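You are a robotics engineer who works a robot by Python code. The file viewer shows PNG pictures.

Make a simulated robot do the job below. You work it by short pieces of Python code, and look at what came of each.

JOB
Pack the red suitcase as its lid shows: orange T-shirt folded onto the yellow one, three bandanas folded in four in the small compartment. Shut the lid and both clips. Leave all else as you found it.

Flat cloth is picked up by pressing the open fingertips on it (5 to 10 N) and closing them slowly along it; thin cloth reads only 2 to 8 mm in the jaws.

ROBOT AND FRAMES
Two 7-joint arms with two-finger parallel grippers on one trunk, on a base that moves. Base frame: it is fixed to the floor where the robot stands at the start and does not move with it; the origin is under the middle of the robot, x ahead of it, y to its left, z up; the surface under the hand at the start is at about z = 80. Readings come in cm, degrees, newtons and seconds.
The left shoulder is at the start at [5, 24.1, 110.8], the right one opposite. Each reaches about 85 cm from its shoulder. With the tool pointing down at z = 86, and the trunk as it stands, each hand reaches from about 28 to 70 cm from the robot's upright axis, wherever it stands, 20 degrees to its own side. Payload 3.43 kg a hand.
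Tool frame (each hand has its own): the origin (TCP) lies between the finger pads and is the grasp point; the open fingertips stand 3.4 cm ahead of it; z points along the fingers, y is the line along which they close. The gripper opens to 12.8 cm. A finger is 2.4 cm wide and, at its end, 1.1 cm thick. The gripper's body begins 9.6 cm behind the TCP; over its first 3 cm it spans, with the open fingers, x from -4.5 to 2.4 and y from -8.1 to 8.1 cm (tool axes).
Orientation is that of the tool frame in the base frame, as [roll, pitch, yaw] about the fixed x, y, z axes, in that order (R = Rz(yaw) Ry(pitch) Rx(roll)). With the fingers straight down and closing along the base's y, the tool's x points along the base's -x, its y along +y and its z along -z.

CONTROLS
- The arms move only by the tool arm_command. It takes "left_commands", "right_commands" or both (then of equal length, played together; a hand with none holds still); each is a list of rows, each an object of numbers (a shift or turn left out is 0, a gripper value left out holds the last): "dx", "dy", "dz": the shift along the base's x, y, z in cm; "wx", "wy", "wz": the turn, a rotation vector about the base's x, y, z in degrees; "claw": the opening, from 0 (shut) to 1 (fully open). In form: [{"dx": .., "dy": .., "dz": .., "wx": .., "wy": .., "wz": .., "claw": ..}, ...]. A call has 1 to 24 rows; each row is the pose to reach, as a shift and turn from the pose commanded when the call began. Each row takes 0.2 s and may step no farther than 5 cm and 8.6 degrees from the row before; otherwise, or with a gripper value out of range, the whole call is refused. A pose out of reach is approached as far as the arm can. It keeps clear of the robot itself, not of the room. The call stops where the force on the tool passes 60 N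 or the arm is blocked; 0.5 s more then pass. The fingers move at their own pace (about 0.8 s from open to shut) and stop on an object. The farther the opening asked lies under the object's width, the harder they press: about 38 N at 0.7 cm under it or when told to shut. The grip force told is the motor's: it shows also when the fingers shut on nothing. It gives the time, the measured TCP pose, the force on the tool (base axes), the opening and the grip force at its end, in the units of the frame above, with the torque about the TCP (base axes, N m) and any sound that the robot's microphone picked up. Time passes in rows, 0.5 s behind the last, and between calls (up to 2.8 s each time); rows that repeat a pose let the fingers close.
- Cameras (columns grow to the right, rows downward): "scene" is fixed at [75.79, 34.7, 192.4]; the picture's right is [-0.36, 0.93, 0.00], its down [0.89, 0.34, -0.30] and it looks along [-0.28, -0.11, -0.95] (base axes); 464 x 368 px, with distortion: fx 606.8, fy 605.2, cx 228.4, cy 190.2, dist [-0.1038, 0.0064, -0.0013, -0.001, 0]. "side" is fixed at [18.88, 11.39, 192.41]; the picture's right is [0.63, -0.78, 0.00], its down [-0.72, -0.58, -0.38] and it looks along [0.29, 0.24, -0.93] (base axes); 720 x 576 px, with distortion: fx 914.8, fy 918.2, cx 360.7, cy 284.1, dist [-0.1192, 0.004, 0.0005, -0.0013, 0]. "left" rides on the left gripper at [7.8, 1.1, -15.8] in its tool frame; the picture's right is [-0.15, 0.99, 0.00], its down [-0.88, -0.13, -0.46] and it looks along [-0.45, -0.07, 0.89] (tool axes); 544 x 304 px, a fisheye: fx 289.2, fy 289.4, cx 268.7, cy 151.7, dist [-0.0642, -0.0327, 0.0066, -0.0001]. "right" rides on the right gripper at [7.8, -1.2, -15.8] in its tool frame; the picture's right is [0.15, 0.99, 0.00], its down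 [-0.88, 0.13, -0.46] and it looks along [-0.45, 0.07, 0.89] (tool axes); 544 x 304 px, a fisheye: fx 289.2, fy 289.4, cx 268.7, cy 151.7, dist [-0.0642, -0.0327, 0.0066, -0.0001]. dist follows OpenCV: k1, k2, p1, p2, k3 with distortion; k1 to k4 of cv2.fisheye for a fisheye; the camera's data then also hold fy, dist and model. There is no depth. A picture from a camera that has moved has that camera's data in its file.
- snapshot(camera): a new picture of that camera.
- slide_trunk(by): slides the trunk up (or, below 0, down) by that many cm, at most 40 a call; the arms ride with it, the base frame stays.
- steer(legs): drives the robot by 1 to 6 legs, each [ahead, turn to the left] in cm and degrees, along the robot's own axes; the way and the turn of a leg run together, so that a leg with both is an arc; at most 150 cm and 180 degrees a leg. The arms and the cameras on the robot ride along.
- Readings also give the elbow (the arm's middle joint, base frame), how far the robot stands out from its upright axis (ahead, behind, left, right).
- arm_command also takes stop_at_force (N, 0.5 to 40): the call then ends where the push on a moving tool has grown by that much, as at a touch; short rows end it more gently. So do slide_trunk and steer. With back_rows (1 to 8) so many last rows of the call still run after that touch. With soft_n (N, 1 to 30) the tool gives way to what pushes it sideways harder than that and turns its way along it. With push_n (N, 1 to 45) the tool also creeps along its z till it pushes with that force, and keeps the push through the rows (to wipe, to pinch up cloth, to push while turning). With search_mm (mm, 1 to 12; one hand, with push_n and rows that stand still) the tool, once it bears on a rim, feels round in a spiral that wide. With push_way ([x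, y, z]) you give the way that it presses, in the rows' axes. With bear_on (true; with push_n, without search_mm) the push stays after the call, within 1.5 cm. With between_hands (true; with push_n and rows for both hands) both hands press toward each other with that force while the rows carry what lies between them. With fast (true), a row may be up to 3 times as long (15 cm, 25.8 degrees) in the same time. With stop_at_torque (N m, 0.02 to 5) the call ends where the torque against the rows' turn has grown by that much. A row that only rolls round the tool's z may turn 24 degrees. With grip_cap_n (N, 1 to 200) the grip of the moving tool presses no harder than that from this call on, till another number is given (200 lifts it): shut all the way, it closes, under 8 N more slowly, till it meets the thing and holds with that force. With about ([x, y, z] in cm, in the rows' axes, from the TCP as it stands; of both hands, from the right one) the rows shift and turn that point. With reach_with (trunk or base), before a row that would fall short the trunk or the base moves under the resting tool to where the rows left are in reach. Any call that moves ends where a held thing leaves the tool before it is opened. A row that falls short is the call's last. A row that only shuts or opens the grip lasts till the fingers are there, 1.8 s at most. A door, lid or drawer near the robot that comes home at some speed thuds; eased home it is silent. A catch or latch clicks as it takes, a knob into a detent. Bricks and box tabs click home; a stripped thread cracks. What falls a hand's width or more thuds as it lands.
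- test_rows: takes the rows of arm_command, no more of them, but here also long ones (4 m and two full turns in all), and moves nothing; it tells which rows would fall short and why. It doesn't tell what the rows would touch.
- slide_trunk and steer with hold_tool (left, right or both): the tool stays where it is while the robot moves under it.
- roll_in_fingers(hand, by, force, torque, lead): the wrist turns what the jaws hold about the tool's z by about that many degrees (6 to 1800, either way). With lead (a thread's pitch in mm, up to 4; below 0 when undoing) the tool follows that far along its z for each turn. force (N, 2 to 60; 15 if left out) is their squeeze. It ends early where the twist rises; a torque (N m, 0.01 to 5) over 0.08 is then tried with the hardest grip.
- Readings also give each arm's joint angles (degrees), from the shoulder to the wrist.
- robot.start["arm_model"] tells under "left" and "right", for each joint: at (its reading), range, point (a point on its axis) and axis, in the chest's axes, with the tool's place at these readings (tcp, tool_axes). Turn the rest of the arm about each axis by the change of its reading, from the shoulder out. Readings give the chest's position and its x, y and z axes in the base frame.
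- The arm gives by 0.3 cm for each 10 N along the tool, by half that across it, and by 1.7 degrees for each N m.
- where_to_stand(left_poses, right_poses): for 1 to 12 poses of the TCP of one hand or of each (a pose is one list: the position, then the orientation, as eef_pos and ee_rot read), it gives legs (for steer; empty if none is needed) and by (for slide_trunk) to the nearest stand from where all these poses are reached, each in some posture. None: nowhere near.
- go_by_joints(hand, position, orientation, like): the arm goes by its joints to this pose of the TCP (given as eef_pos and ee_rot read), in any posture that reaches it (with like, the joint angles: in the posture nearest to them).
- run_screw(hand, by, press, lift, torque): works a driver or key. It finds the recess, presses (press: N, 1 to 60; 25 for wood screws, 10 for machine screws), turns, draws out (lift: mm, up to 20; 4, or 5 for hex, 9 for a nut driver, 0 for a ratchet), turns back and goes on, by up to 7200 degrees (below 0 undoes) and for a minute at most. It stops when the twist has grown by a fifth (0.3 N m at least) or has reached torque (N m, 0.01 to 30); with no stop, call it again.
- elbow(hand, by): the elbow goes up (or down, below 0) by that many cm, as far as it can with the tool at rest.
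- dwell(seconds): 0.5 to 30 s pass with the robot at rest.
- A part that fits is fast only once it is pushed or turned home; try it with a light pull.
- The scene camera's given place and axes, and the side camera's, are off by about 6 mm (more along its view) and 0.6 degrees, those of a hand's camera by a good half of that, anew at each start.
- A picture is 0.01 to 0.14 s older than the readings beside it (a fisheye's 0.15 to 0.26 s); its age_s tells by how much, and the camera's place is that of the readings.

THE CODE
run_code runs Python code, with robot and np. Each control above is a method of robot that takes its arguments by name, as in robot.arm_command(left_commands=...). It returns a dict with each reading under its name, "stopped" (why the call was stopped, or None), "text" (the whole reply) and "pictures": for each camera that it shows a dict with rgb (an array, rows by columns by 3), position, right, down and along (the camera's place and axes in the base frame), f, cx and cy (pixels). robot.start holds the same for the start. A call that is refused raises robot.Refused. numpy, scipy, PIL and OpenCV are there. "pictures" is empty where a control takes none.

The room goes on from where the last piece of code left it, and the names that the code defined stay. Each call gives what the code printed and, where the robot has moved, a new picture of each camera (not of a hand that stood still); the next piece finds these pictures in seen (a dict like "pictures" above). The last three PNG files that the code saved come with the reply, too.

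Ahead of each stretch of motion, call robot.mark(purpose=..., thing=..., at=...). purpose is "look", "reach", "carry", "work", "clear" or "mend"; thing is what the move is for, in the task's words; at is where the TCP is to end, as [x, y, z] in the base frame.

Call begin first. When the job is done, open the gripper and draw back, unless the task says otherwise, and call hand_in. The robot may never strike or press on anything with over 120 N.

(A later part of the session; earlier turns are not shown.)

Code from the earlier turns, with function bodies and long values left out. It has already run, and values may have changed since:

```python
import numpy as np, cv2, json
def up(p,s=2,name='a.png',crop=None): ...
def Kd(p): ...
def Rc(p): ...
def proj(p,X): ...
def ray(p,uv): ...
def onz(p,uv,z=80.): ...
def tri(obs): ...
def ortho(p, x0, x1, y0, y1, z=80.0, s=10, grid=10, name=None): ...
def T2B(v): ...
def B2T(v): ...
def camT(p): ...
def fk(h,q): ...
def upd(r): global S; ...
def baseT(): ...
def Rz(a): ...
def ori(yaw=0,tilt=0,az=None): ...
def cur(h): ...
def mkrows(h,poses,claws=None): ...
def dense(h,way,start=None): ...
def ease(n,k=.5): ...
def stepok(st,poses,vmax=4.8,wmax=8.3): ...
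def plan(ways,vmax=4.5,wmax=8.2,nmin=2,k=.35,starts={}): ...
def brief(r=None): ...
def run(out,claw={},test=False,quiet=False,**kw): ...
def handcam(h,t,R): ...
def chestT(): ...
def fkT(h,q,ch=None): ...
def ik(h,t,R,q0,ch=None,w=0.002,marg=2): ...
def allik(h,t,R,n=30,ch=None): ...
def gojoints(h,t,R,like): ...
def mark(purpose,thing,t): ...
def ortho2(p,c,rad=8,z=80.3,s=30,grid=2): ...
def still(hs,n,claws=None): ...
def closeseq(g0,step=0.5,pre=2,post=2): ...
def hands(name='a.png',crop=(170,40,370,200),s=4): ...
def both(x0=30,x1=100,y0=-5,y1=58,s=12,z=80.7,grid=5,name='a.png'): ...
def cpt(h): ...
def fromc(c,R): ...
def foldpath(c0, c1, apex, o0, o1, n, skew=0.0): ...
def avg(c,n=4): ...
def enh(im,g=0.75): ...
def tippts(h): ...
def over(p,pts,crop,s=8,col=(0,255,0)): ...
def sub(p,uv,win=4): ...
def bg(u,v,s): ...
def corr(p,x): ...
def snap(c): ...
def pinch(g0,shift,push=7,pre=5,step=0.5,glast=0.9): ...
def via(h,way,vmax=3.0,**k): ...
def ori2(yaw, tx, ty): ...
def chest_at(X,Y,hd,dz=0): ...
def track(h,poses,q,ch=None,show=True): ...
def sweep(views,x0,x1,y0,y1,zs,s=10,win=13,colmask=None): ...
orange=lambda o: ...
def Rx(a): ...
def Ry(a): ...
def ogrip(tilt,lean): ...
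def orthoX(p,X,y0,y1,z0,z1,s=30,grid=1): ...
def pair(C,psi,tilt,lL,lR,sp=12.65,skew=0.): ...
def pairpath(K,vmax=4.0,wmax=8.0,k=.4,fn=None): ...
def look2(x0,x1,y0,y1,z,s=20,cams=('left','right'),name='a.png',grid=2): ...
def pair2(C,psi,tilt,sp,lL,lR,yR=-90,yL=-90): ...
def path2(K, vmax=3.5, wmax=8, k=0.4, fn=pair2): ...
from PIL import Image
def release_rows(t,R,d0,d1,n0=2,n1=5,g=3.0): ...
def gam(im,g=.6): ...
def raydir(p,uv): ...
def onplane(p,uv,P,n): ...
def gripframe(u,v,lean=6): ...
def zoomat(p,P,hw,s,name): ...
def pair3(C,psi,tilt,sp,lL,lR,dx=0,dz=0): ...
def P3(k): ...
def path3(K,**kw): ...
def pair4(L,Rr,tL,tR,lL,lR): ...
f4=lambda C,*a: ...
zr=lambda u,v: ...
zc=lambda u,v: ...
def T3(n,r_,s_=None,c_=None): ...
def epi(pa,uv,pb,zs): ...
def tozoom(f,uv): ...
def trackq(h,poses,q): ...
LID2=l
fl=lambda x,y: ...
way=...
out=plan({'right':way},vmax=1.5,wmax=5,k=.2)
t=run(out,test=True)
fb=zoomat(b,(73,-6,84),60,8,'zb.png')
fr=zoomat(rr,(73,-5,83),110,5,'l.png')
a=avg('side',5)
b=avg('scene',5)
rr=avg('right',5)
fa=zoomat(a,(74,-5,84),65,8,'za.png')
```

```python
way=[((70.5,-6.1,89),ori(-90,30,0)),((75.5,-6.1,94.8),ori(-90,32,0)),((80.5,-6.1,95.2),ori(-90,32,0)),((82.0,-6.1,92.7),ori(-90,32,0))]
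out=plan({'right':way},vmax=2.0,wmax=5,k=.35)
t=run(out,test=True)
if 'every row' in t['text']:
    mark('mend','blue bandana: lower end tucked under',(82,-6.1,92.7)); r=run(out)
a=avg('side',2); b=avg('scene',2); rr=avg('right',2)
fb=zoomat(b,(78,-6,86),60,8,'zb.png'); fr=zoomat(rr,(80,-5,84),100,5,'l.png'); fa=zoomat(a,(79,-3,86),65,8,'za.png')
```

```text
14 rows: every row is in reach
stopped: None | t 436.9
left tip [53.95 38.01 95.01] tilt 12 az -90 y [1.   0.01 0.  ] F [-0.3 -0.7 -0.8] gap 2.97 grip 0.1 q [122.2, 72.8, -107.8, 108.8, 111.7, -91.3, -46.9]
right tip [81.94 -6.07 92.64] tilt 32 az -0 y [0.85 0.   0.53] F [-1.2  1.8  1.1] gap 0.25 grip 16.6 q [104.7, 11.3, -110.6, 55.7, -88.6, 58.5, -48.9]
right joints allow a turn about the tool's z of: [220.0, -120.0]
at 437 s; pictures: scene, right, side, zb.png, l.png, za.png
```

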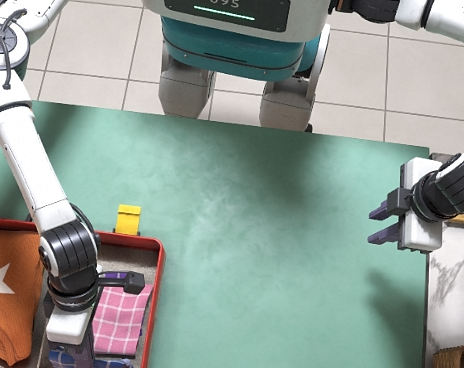

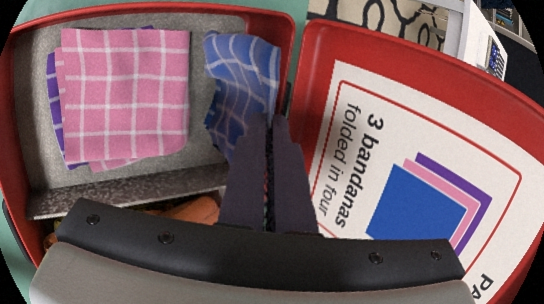

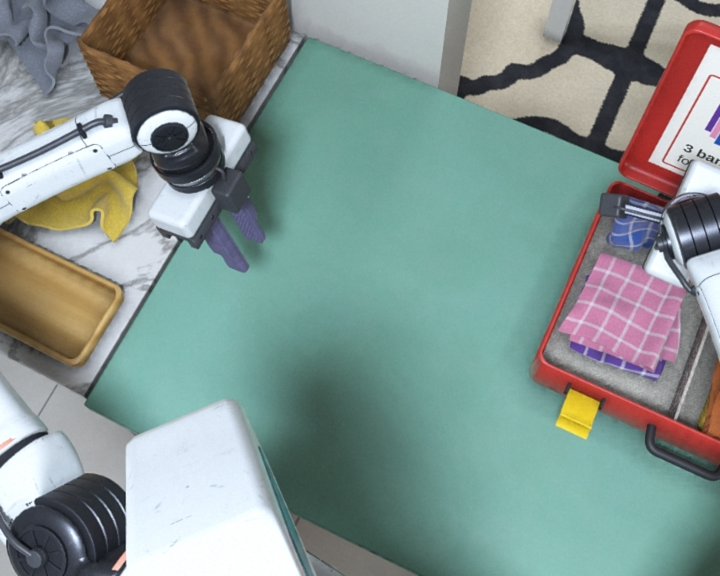

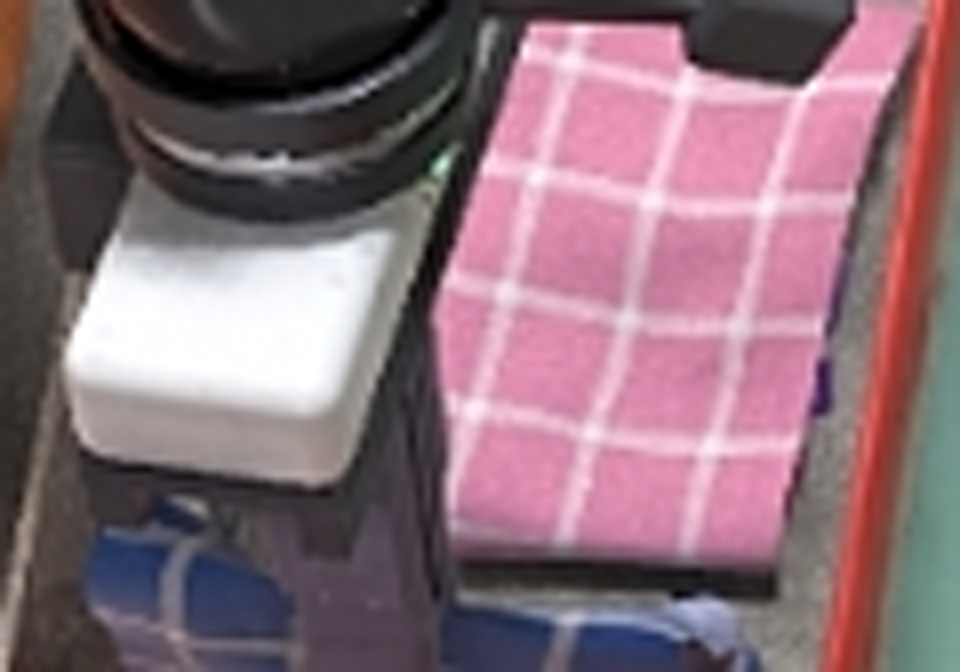

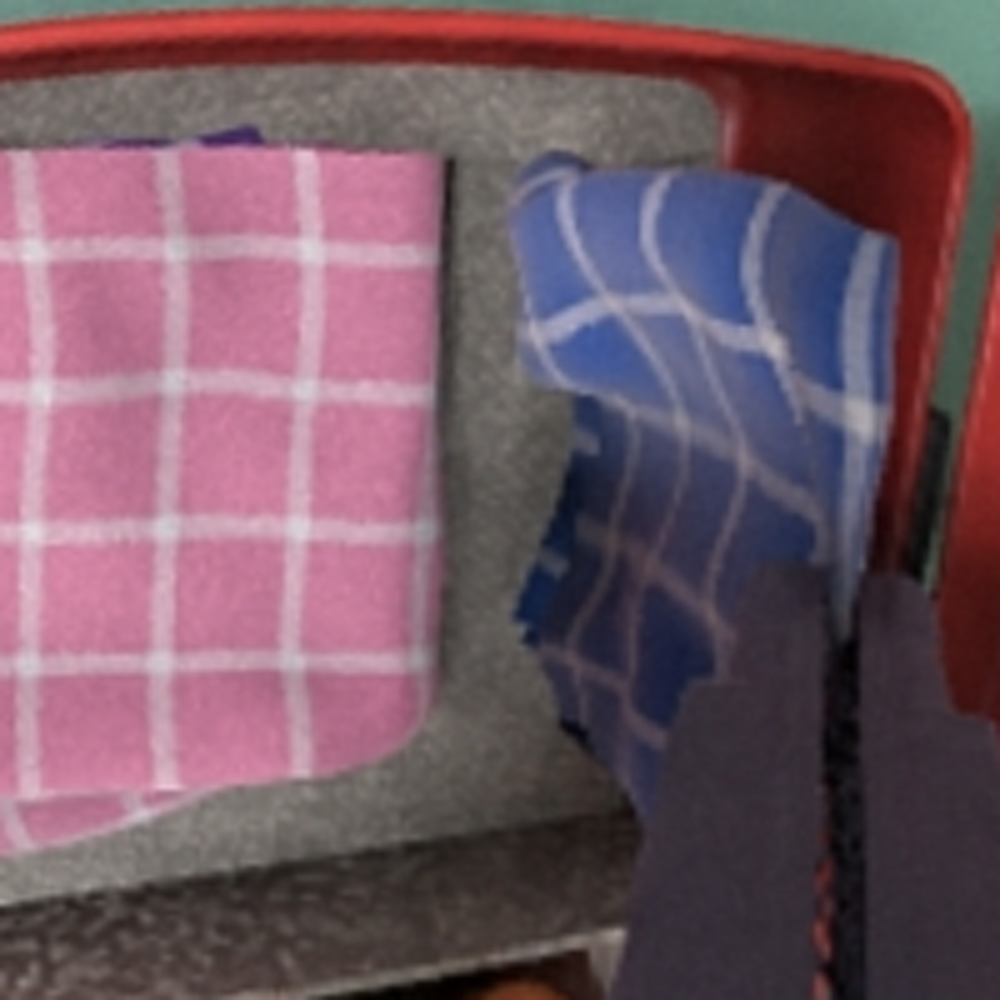

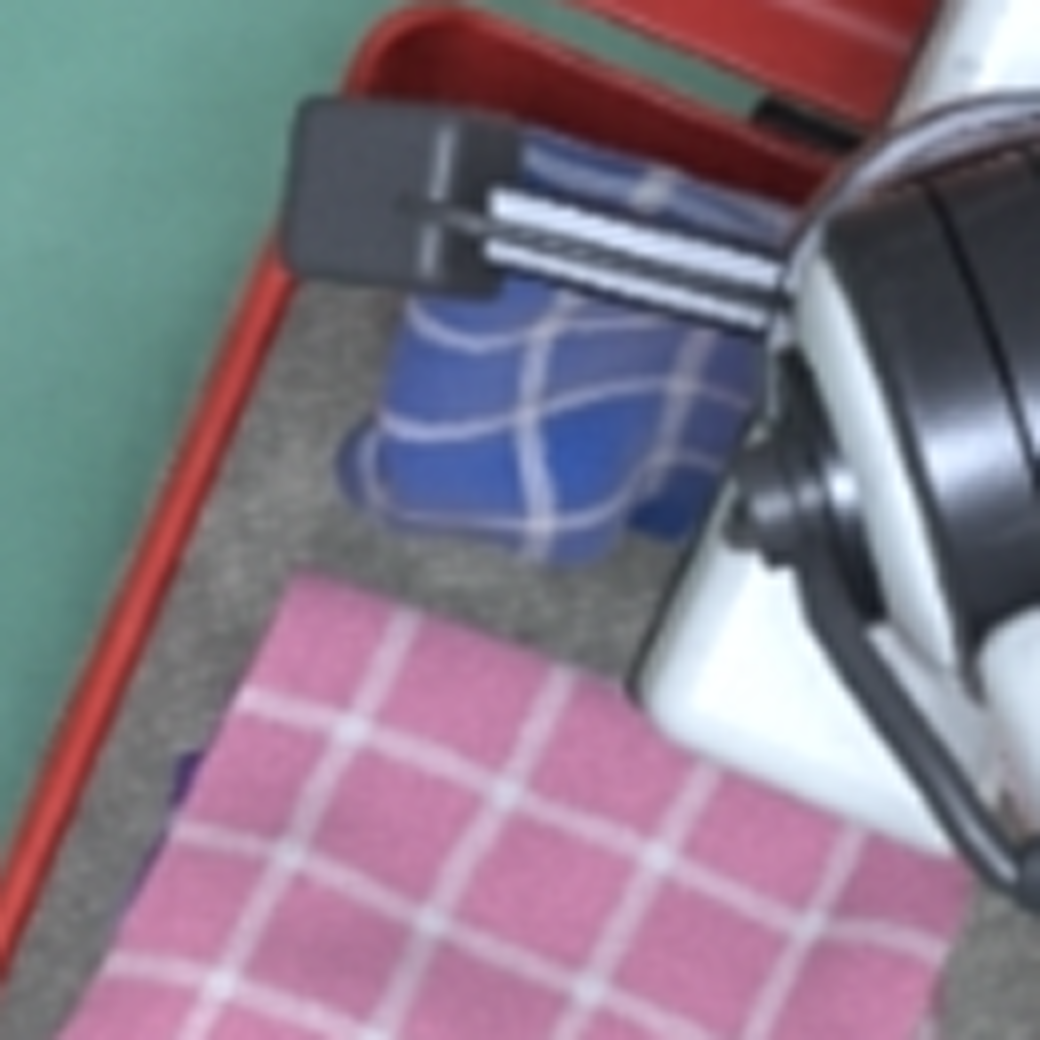

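```python
for nm,ua,ur in [('line end',(540,562),(524,350)),('cross',(540,525),(540,335)),('cross2',(528,412),(612,310)),('tube far side',(340,465),(555,155)),('pink corner',(297,572),(445,157)),('pink l1',(405,612),(438,257)),('pink l2',(562,668),(435,392)),('pink x',(505,792),(308,390))]:
    P,e=tri([(a,fa(*ua)),(rr,fr(*ur))]); print(nm,P.round(1),e)
```

```text
line end [81.  -4.1 81.6] [0.27, 0.27]
cross [81.1 -3.7 82.4] [0.14, 0.14]
cross2 [81.  -2.5 86. ] [0.12, 0.12]
tube far side [82.3 -0.5 79.2] [0.05, 0.05]
pink corner [79.5 -0.4 80.3] [0.09, 0.09]
pink l1 [79.4 -2.4 81. ] [0.16, 0.16]
pink l2 [79.4 -5.1 81.5] [0.17, 0.17]
pink x [76.8 -4.9 81.5] [0.13, 0.13]
at 437 s; pictures: none, as the robot has not moved
```

```python
way=[((80.3,-6.1,92.15),ori(-90,34,0)),((77.5,-6.1,91.9),ori(-90,36,0)),((74.0,-6.1,90.9),ori(-90,38,0))]
out=plan({'right':way},vmax=1.2,wmax=5,k=.25)
mark('carry','blue bandana',(68,-6.1,84)); r=run(out)
a=avg('side',2); b=avg('scene',2); rr=avg('right',2)
fb=zoomat(b,(76,-6,86),60,8,'zb.png'); fr=zoomat(rr,(77,-5,84),100,5,'l.png'); fa=zoomat(a,(76,-3,86),65,8,'za.png')
```

```text
stopped: None | t 439.2
left tip [53.94 38.01 95.01] tilt 12 az -90 y [1.   0.01 0.  ] F [-0.3 -0.8 -0.9] gap 2.97 grip 0.0 q [122.1, 72.8, -107.9, 108.9, 111.6, -91.2, -46.9]
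right tip [73.99 -6.08 90.95] tilt 38 az -0 y [ 0.79 -0.    0.61] F [0.5 2.  0.6] gap 0.25 grip 16.8 q [112.2, 23.6, -118.4, 91.1, -106.5, 53.2, -19.1]
right joints allow a turn about the tool's z of: [200.0, -150.0]
at 439 s; pictures: scene, right, side, zb.png, l.png, za.png
```

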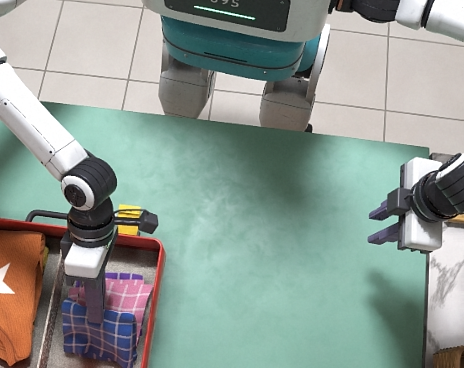

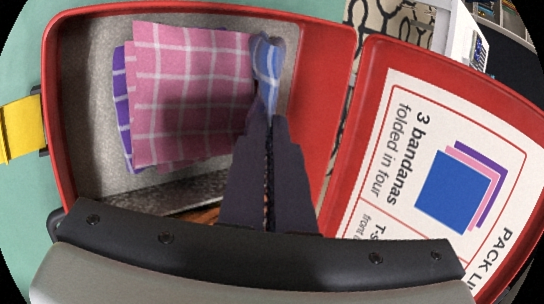

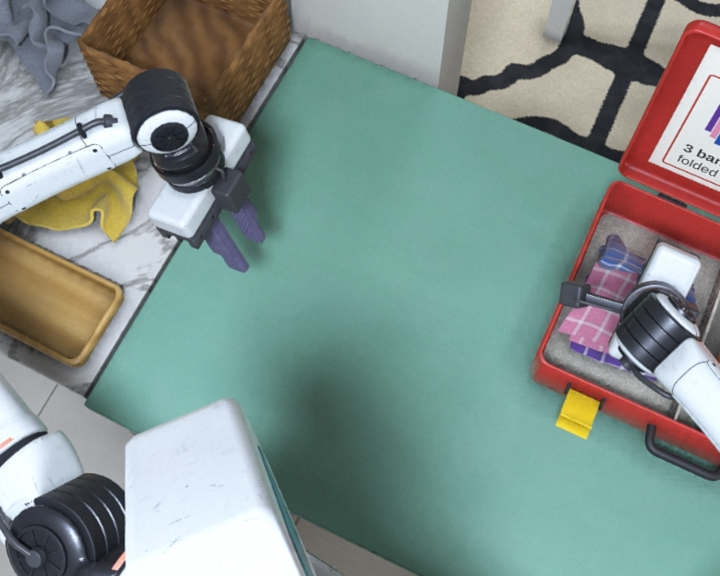

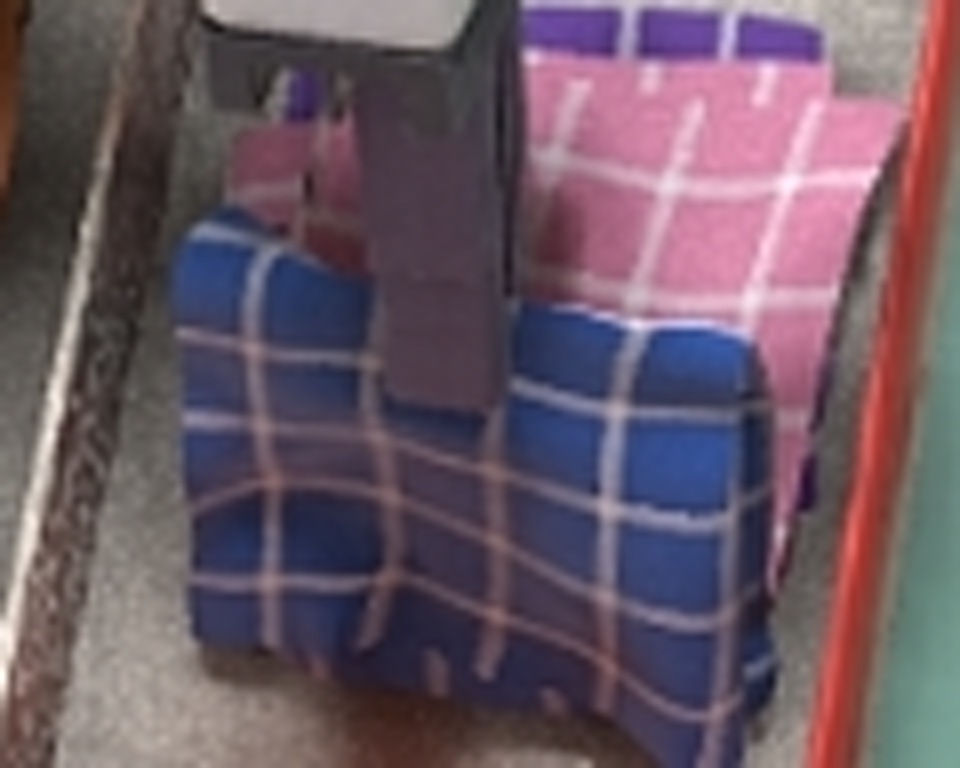

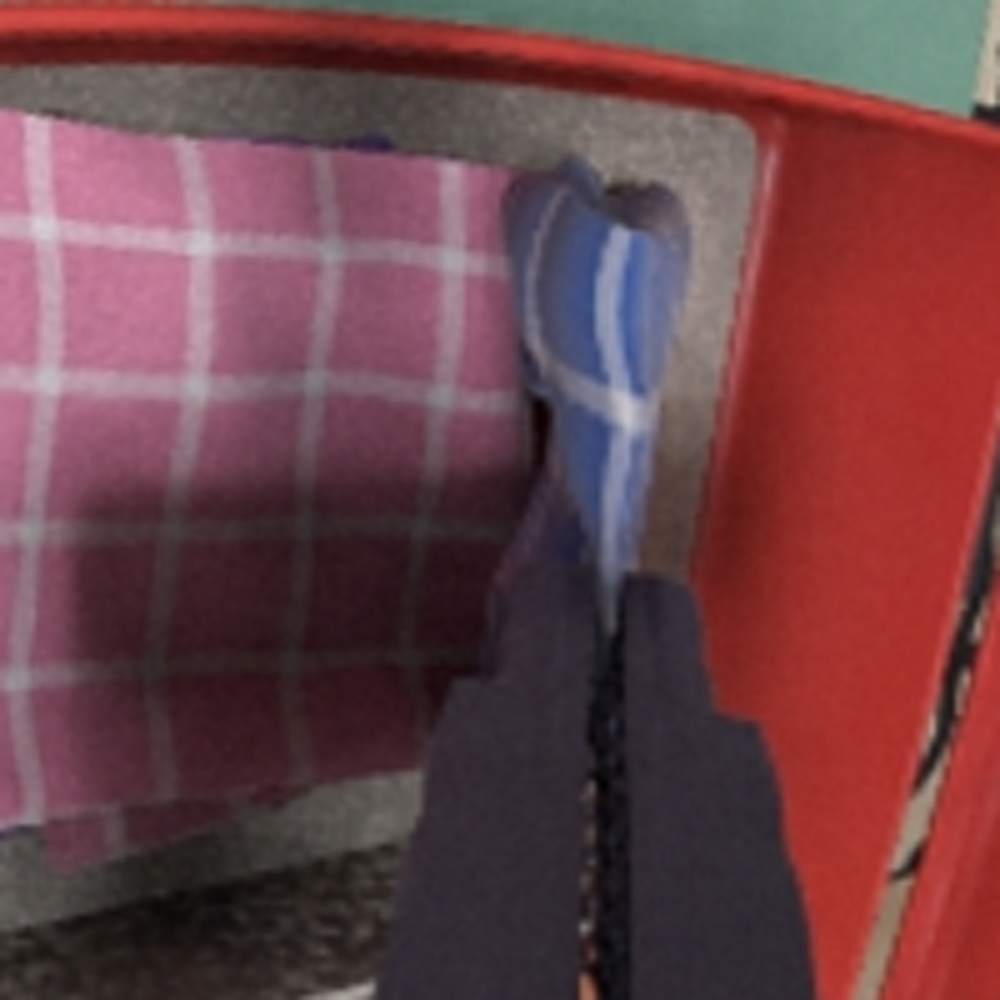

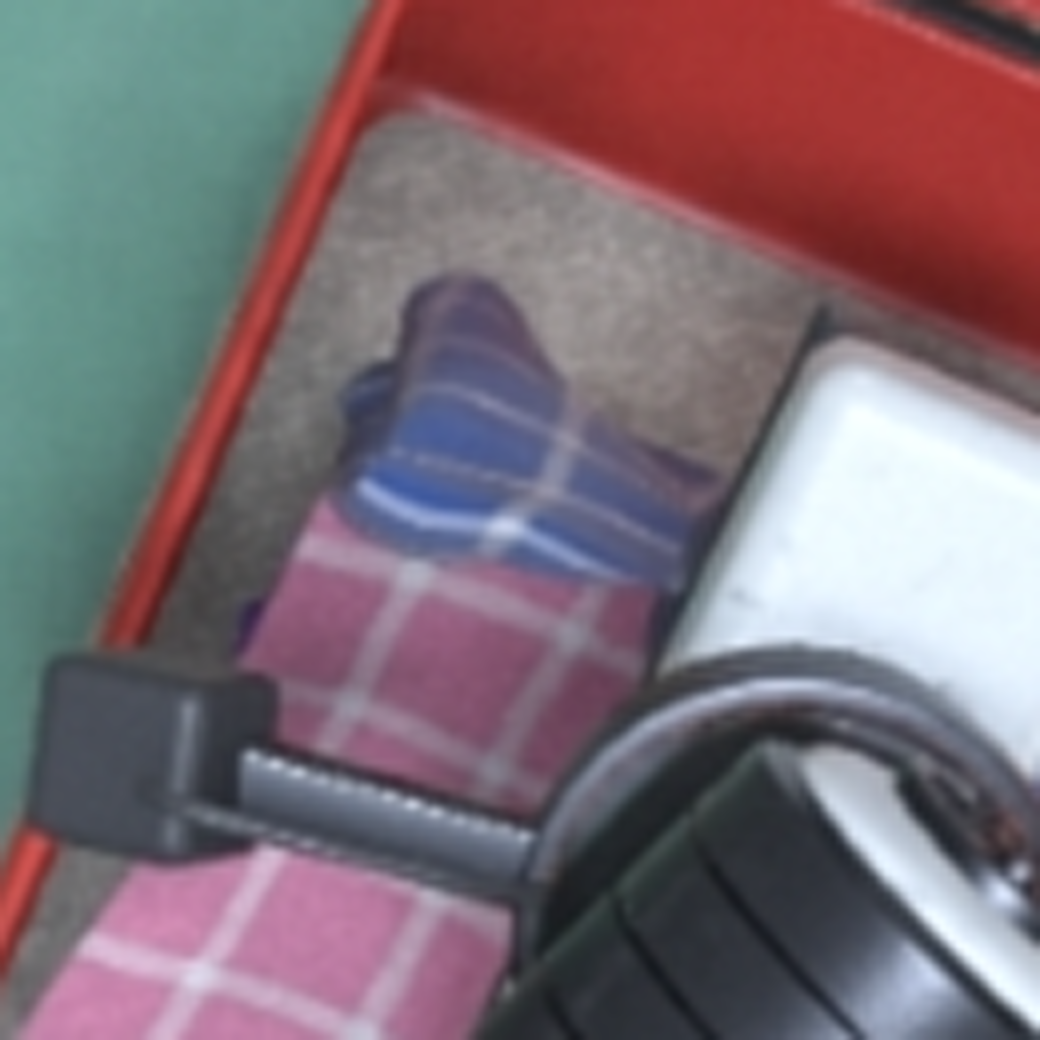

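```python
way=[((71.2,-6.1,89.0),ori(-90,36,0)),((68.8,-6.1,86.2),ori(-90,32,0)),((67.5,-6.1,84.0),ori(-90,28,0))]
out=plan({'right':way},vmax=1.4,wmax=5,k=.25)
r=run(out)
a=avg('side',2); b=avg('scene',2); rr=avg('right',2)
fb=zoomat(b,(73,-6,84),60,8,'zb.png'); fr=zoomat(rr,(73,-5,83),110,5,'l.png'); fa=zoomat(a,(74,-5,84),65,8,'za.png')
```

```text
stopped: None | t 441.4
left tip [53.95 38.   95.01] tilt 12 az -90 y [1.   0.01 0.  ] F [-0.1 -1.2 -0.3] gap 2.97 grip 0.1 q [122.2, 72.8, -107.9, 108.8, 111.7, -91.3, -46.9]
right tip [67.53 -6.08 83.91] tilt 28 az 0 y [ 0.88 -0.    0.48] F [-0.3  0.1  1.5] gap 0.25 grip 16.8 q [109.4, 25.4, -121.2, 98.2, -104.4, 54.1, -16.3]
right joints allow a turn about the tool's z of: [200.0, -150.0]
at 441 s; pictures: scene, right, side, zb.png, l.png, za.png
```

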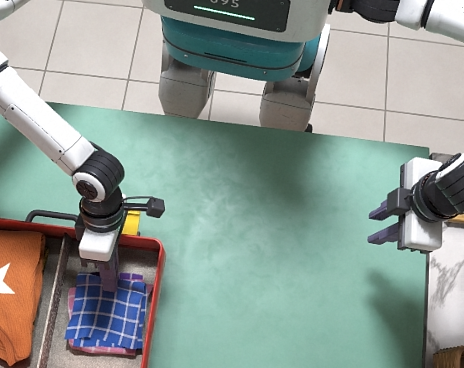

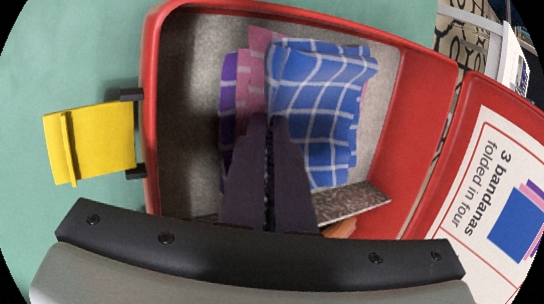

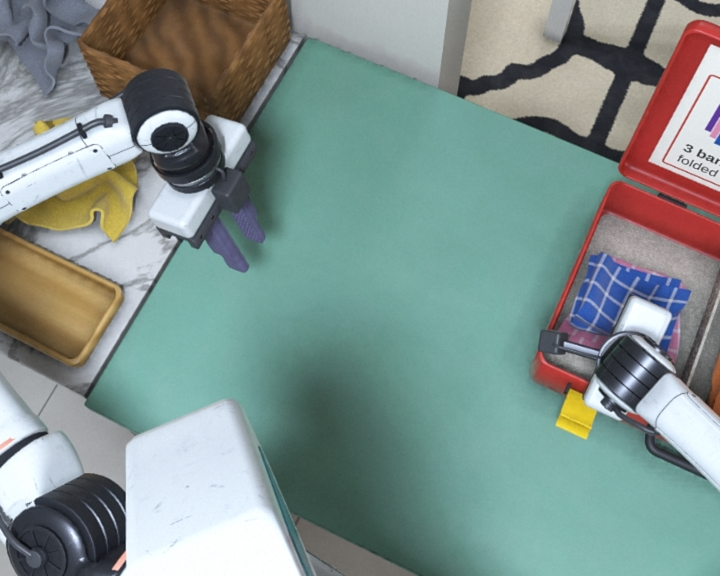

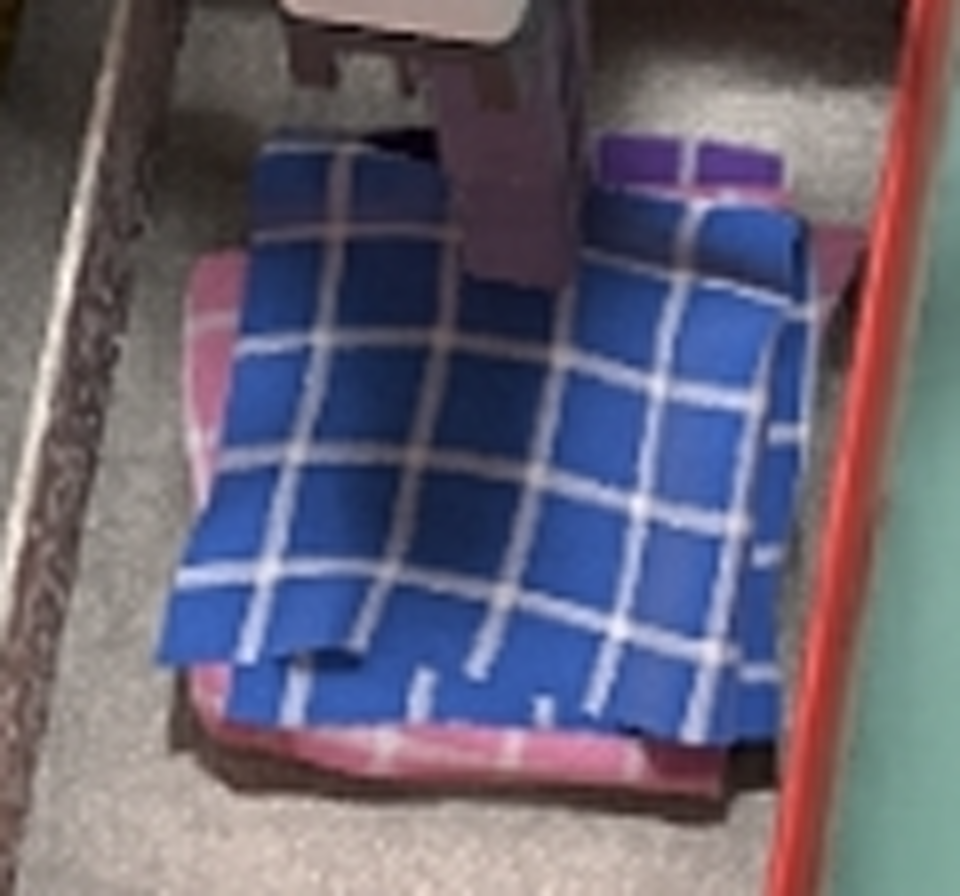

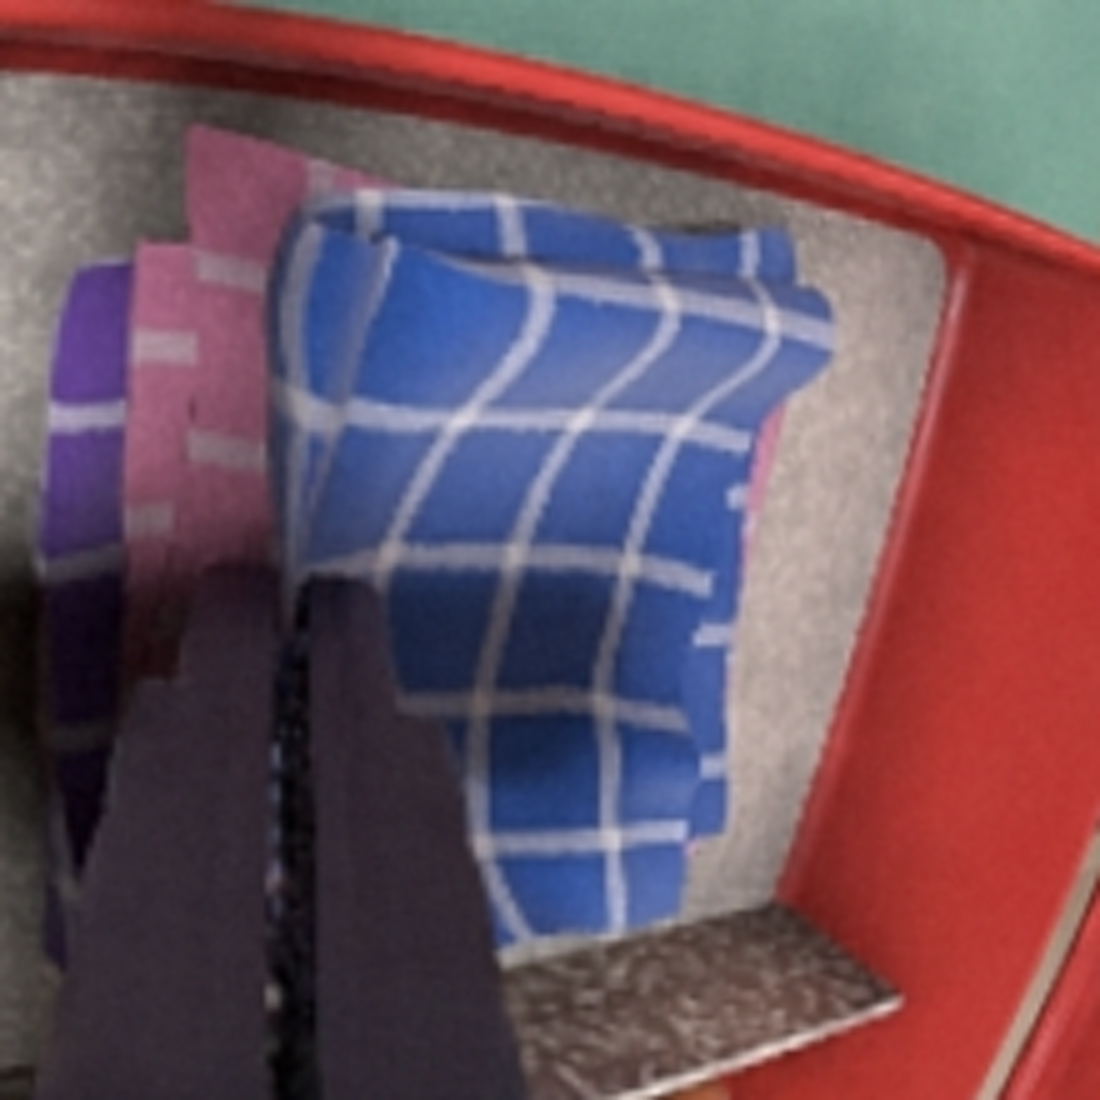

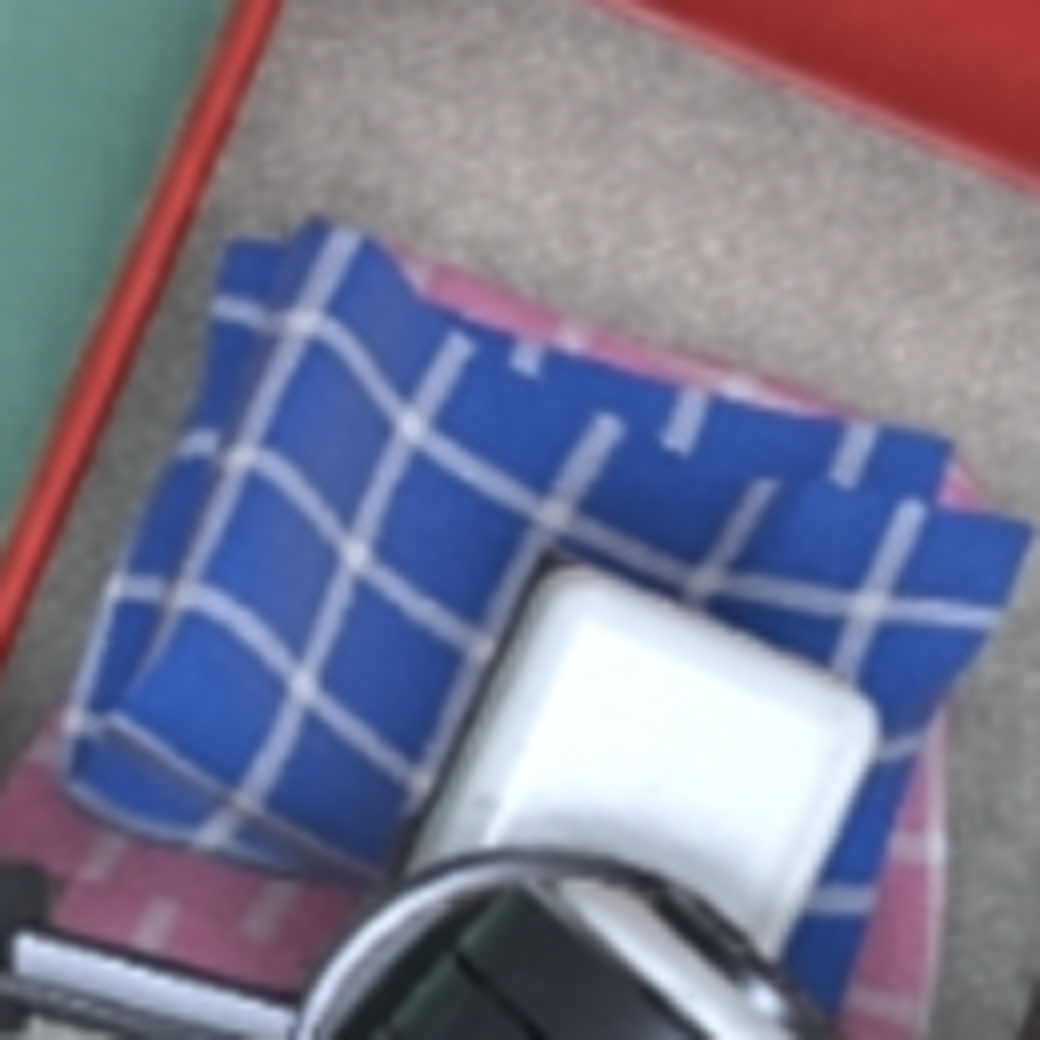

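```python
tR,RR_=cur('right'); z=RR_[:,2]; y=RR_[:,1]
out={'right':[(tR-y*.2*i+[0,0,.1*i],RR_) for i in range(1,4)]}
mark('clear','blue bandana',(63,-8,95))
r=run(out,claw={'right':[1.2/12.8,2.2/12.8,2.4/12.8]},quiet=True)
tR,RR_=cur('right')
out=plan({'right':[(tR-z*4.5+[-.6,0,0],RR_),((63.5,-10,97),ori(-90,38,0)),((66,-20,110),ori(-90,55,0))]},vmax=3,wmax=6)
t=run(out,test=True)
if 'every row' in t['text']: r=run(out)
a=avg('side',4); b=avg('scene',4); rr=avg('right',3)
Image.fromarray(np.hstack([ortho(a,58,88,-18,5,z=83.3,s=30,grid=2),ortho(b,58,88,-18,5,z=83.3,s=30,grid=2)])).save('a.png')
```

```text
13 rows: every row is in reach
stopped: None | t 445.4
left tip [53.94 38.02 95.  ] tilt 12 az -90 y [1.   0.01 0.  ] F [-0.6 -0.9 -0.5] gap 2.97 grip 0.0 q [122.2, 72.8, -107.9, 108.8, 111.7, -91.3, -46.9]
right tip [ 66.01 -20.11 110.08] tilt 55 az 0 y [ 0.58 -0.    0.82] F [-0.7  1.5 -2.4] gap 2.35 grip 0.1 q [137.4, 59.0, -116.9, 117.2, -107.5, 58.2, -30.8]
right joints allow a turn about the tool's z of: [200.0, -140.0]
at 445 s; pictures: scene, right, side, a.png
```

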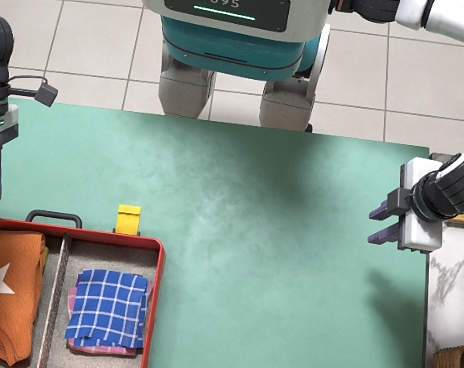

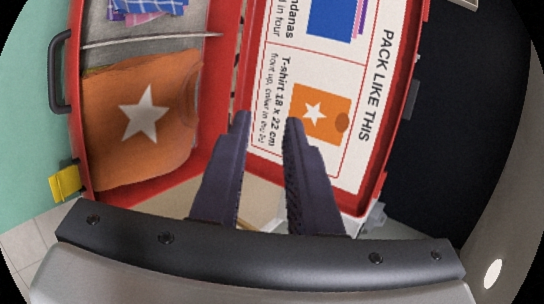

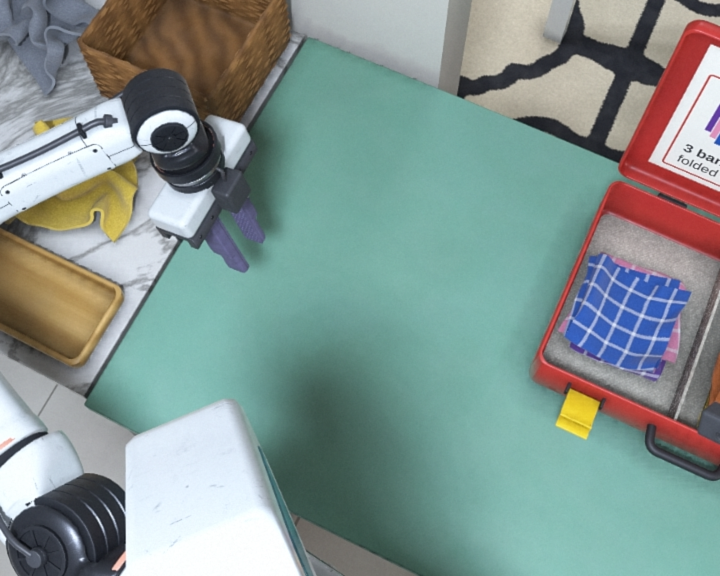

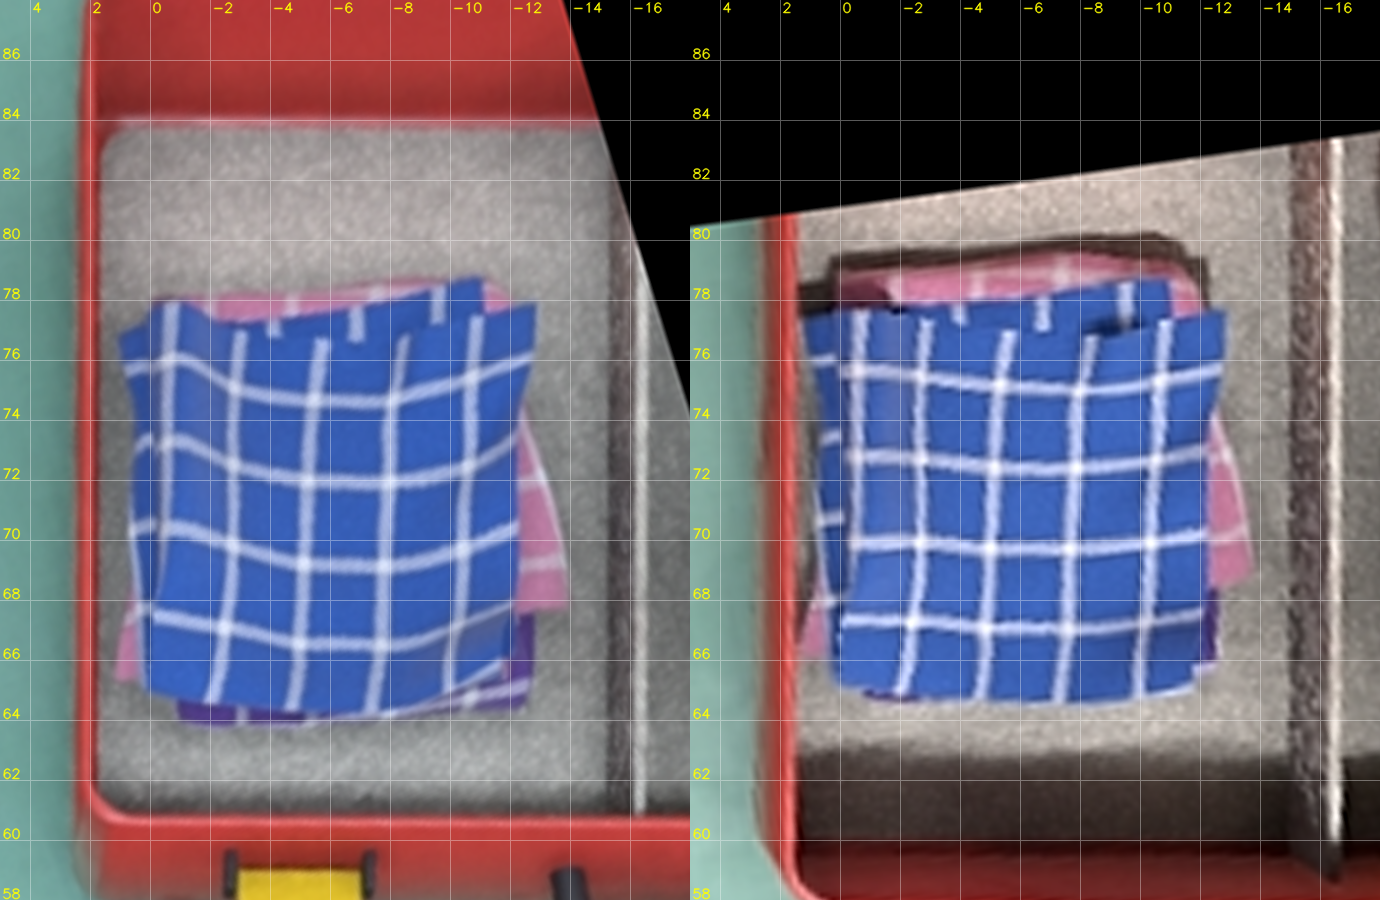

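```python
rr=avg('right',6); RLID=rr
Image.fromarray(ortho(rr,54,90,-43,-10,z=84.5,s=28,grid=2)).save('a.png')
Image.fromarray(gam(cv2.resize(rr['rgb'][0:240,330:460],None,fx=5,fy=5,interpolation=cv2.INTER_CUBIC),.7)).save('l.png'); fr=lambda x,y:(330+(x+.5)/5-.5,(y+.5)/5-.5)
i1=np.rot90(LID2['rgb'],2)[105:270,85:320]; Image.fromarray(gam(cv2.resize(np.ascontiguousarray(i1),None,fx=6,fy=6,interpolation=cv2.INTER_CUBIC),.8)).save('za.png')
fl=lambda x,y:(543-(85+(x+.5)/6-.5),303-(105+(y+.5)/6-.5))
```

```text
at 445 s; pictures: a.png, l.png, za.png
```

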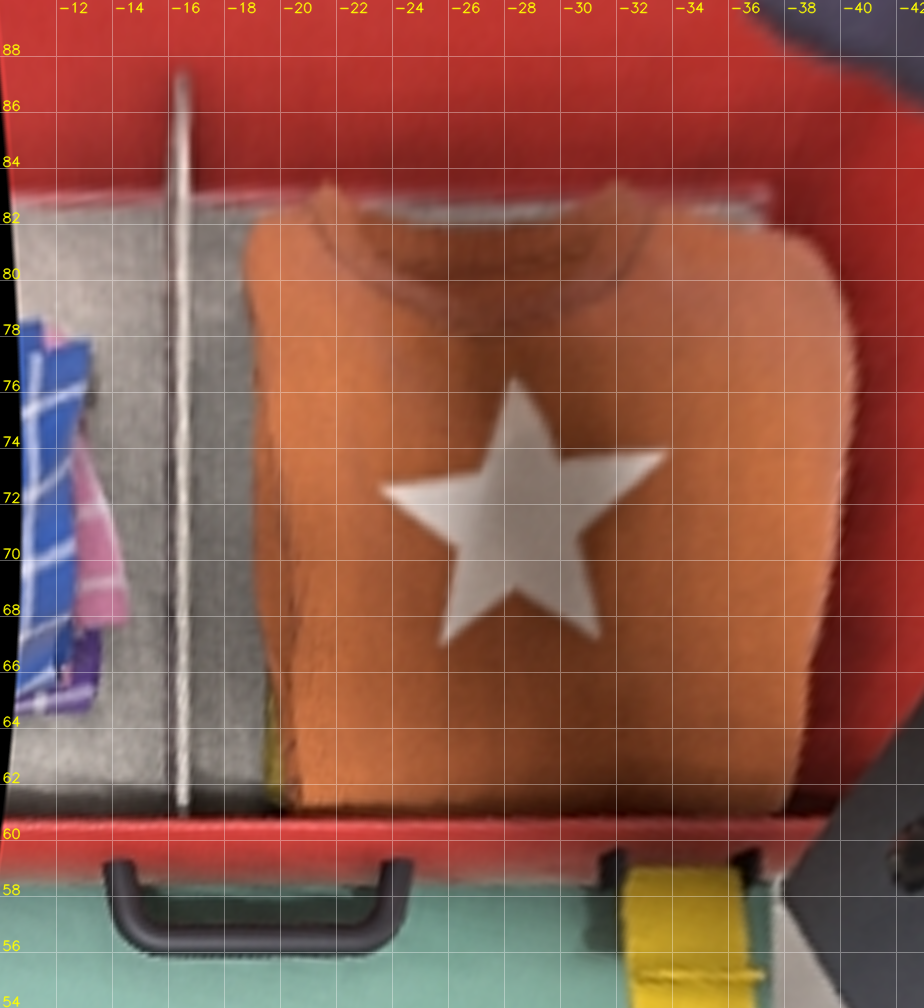

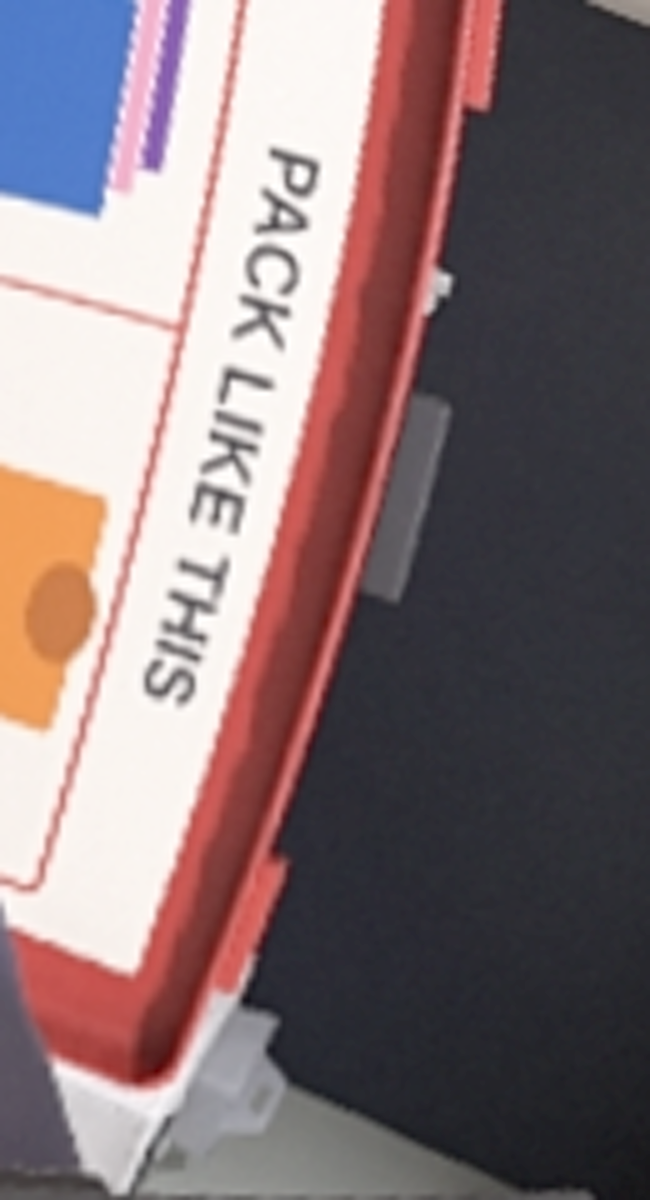

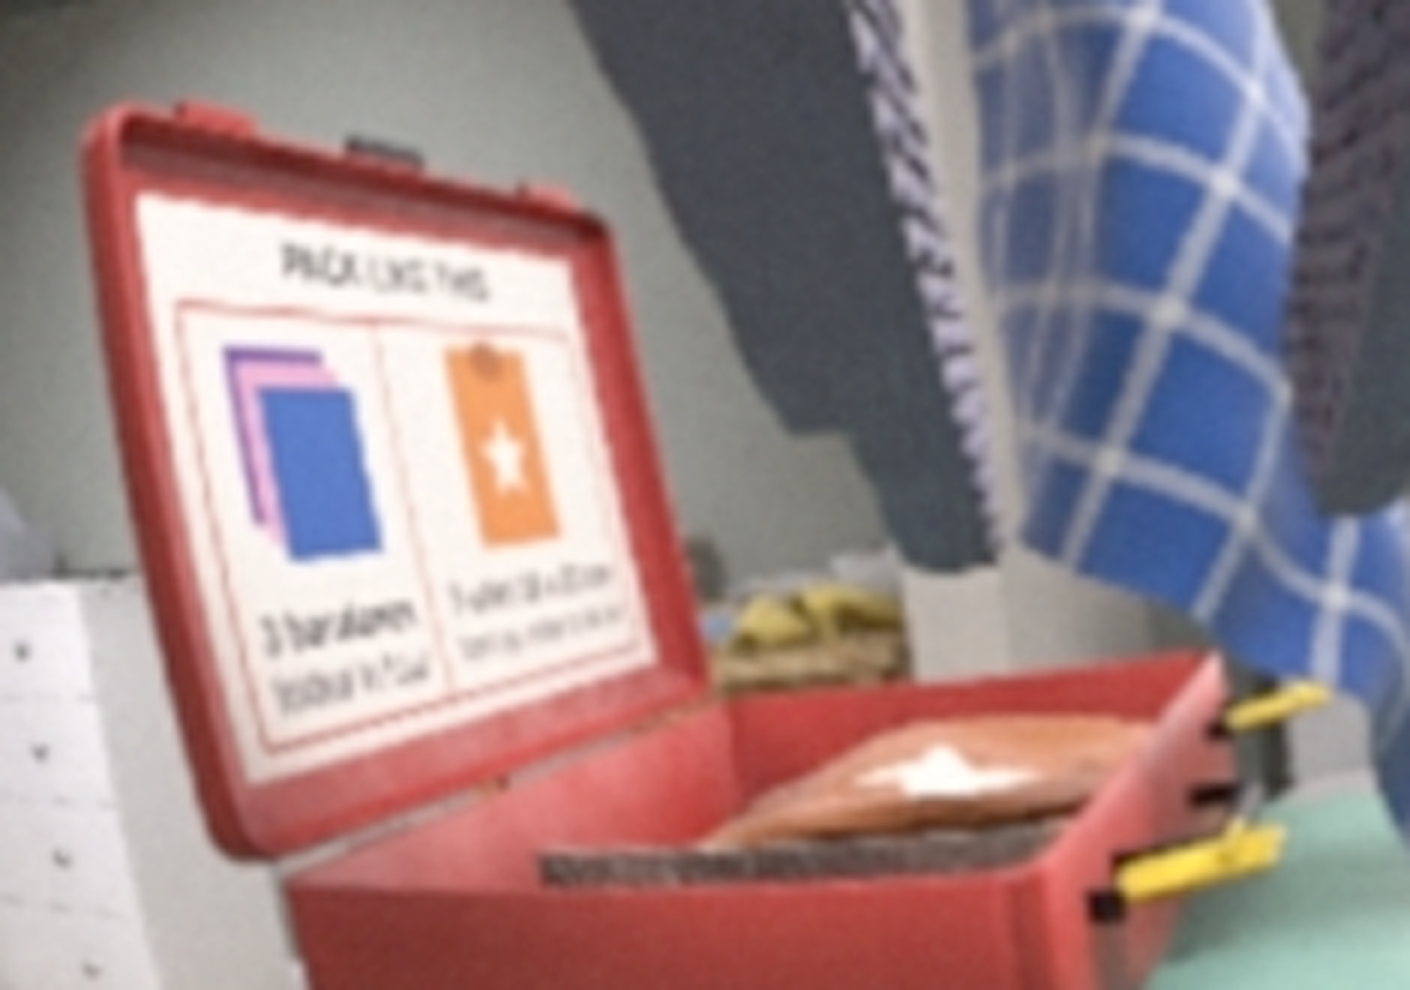

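```python
for nm,ul,ur in [('tab +Y top',(358,138),(452,403)),('tab -Y top',(422,152),(400,602)),('tab +Y base',(358,160),(418,397)),('tab -Y base',(424,172),(362,593)),
                 ('Lcatch -Y top',(250,120),(490,110)),('Rcatch +Y top',(528,182),(288,858)),('Rcatch -Y top',(568,188),(232,992)),('sheet TR',(570,264),(135,975)),('sheet mid',(380,322),(180,327))]:
    P,e=tri([(LID2,fl(*ul)),(rr,fr(*ur))]); print(nm,P.round(2),e)
a=avg('side',4); f1=zoomat(a,(88,1,108),70,7,'za.png'); f2=zoomat(a,(87,0,89),60,8,'zb.png')
for nm,ul in [('sheet TL',(135,195)),('sheet BL',(247,783))]: print(nm,fl(*ul))
```

```text
tab +Y top [ 90.14 -15.88 117.37] [0.42, 0.42]
tab -Y top [ 90.39 -21.85 117.52] [0.39, 0.39]
tab +Y base [ 90.35 -16.08 116.39] [0.38, 0.38]
tab -Y base [ 90.42 -22.   116.46] [0.27, 0.27]
Lcatch -Y top [ 89.91  -7.36 116.83] [0.34, 0.34]
Rcatch +Y top [ 89.06 -30.01 116.86] [0.48, 0.48]
Rcatch -Y top [ 89.19 -34.92 116.96] [0.3, 0.3]
sheet TR [ 90.59 -36.81 113.36] [0.51, 0.51]
sheet mid [ 90.09 -16.45 109.14] [0.41, 0.41]
sheet TL (435.9166666666667, 165.91666666666666)
sheet BL (417.25, 67.91666666666666)
at 445 s; pictures: za.png, zb.png
```

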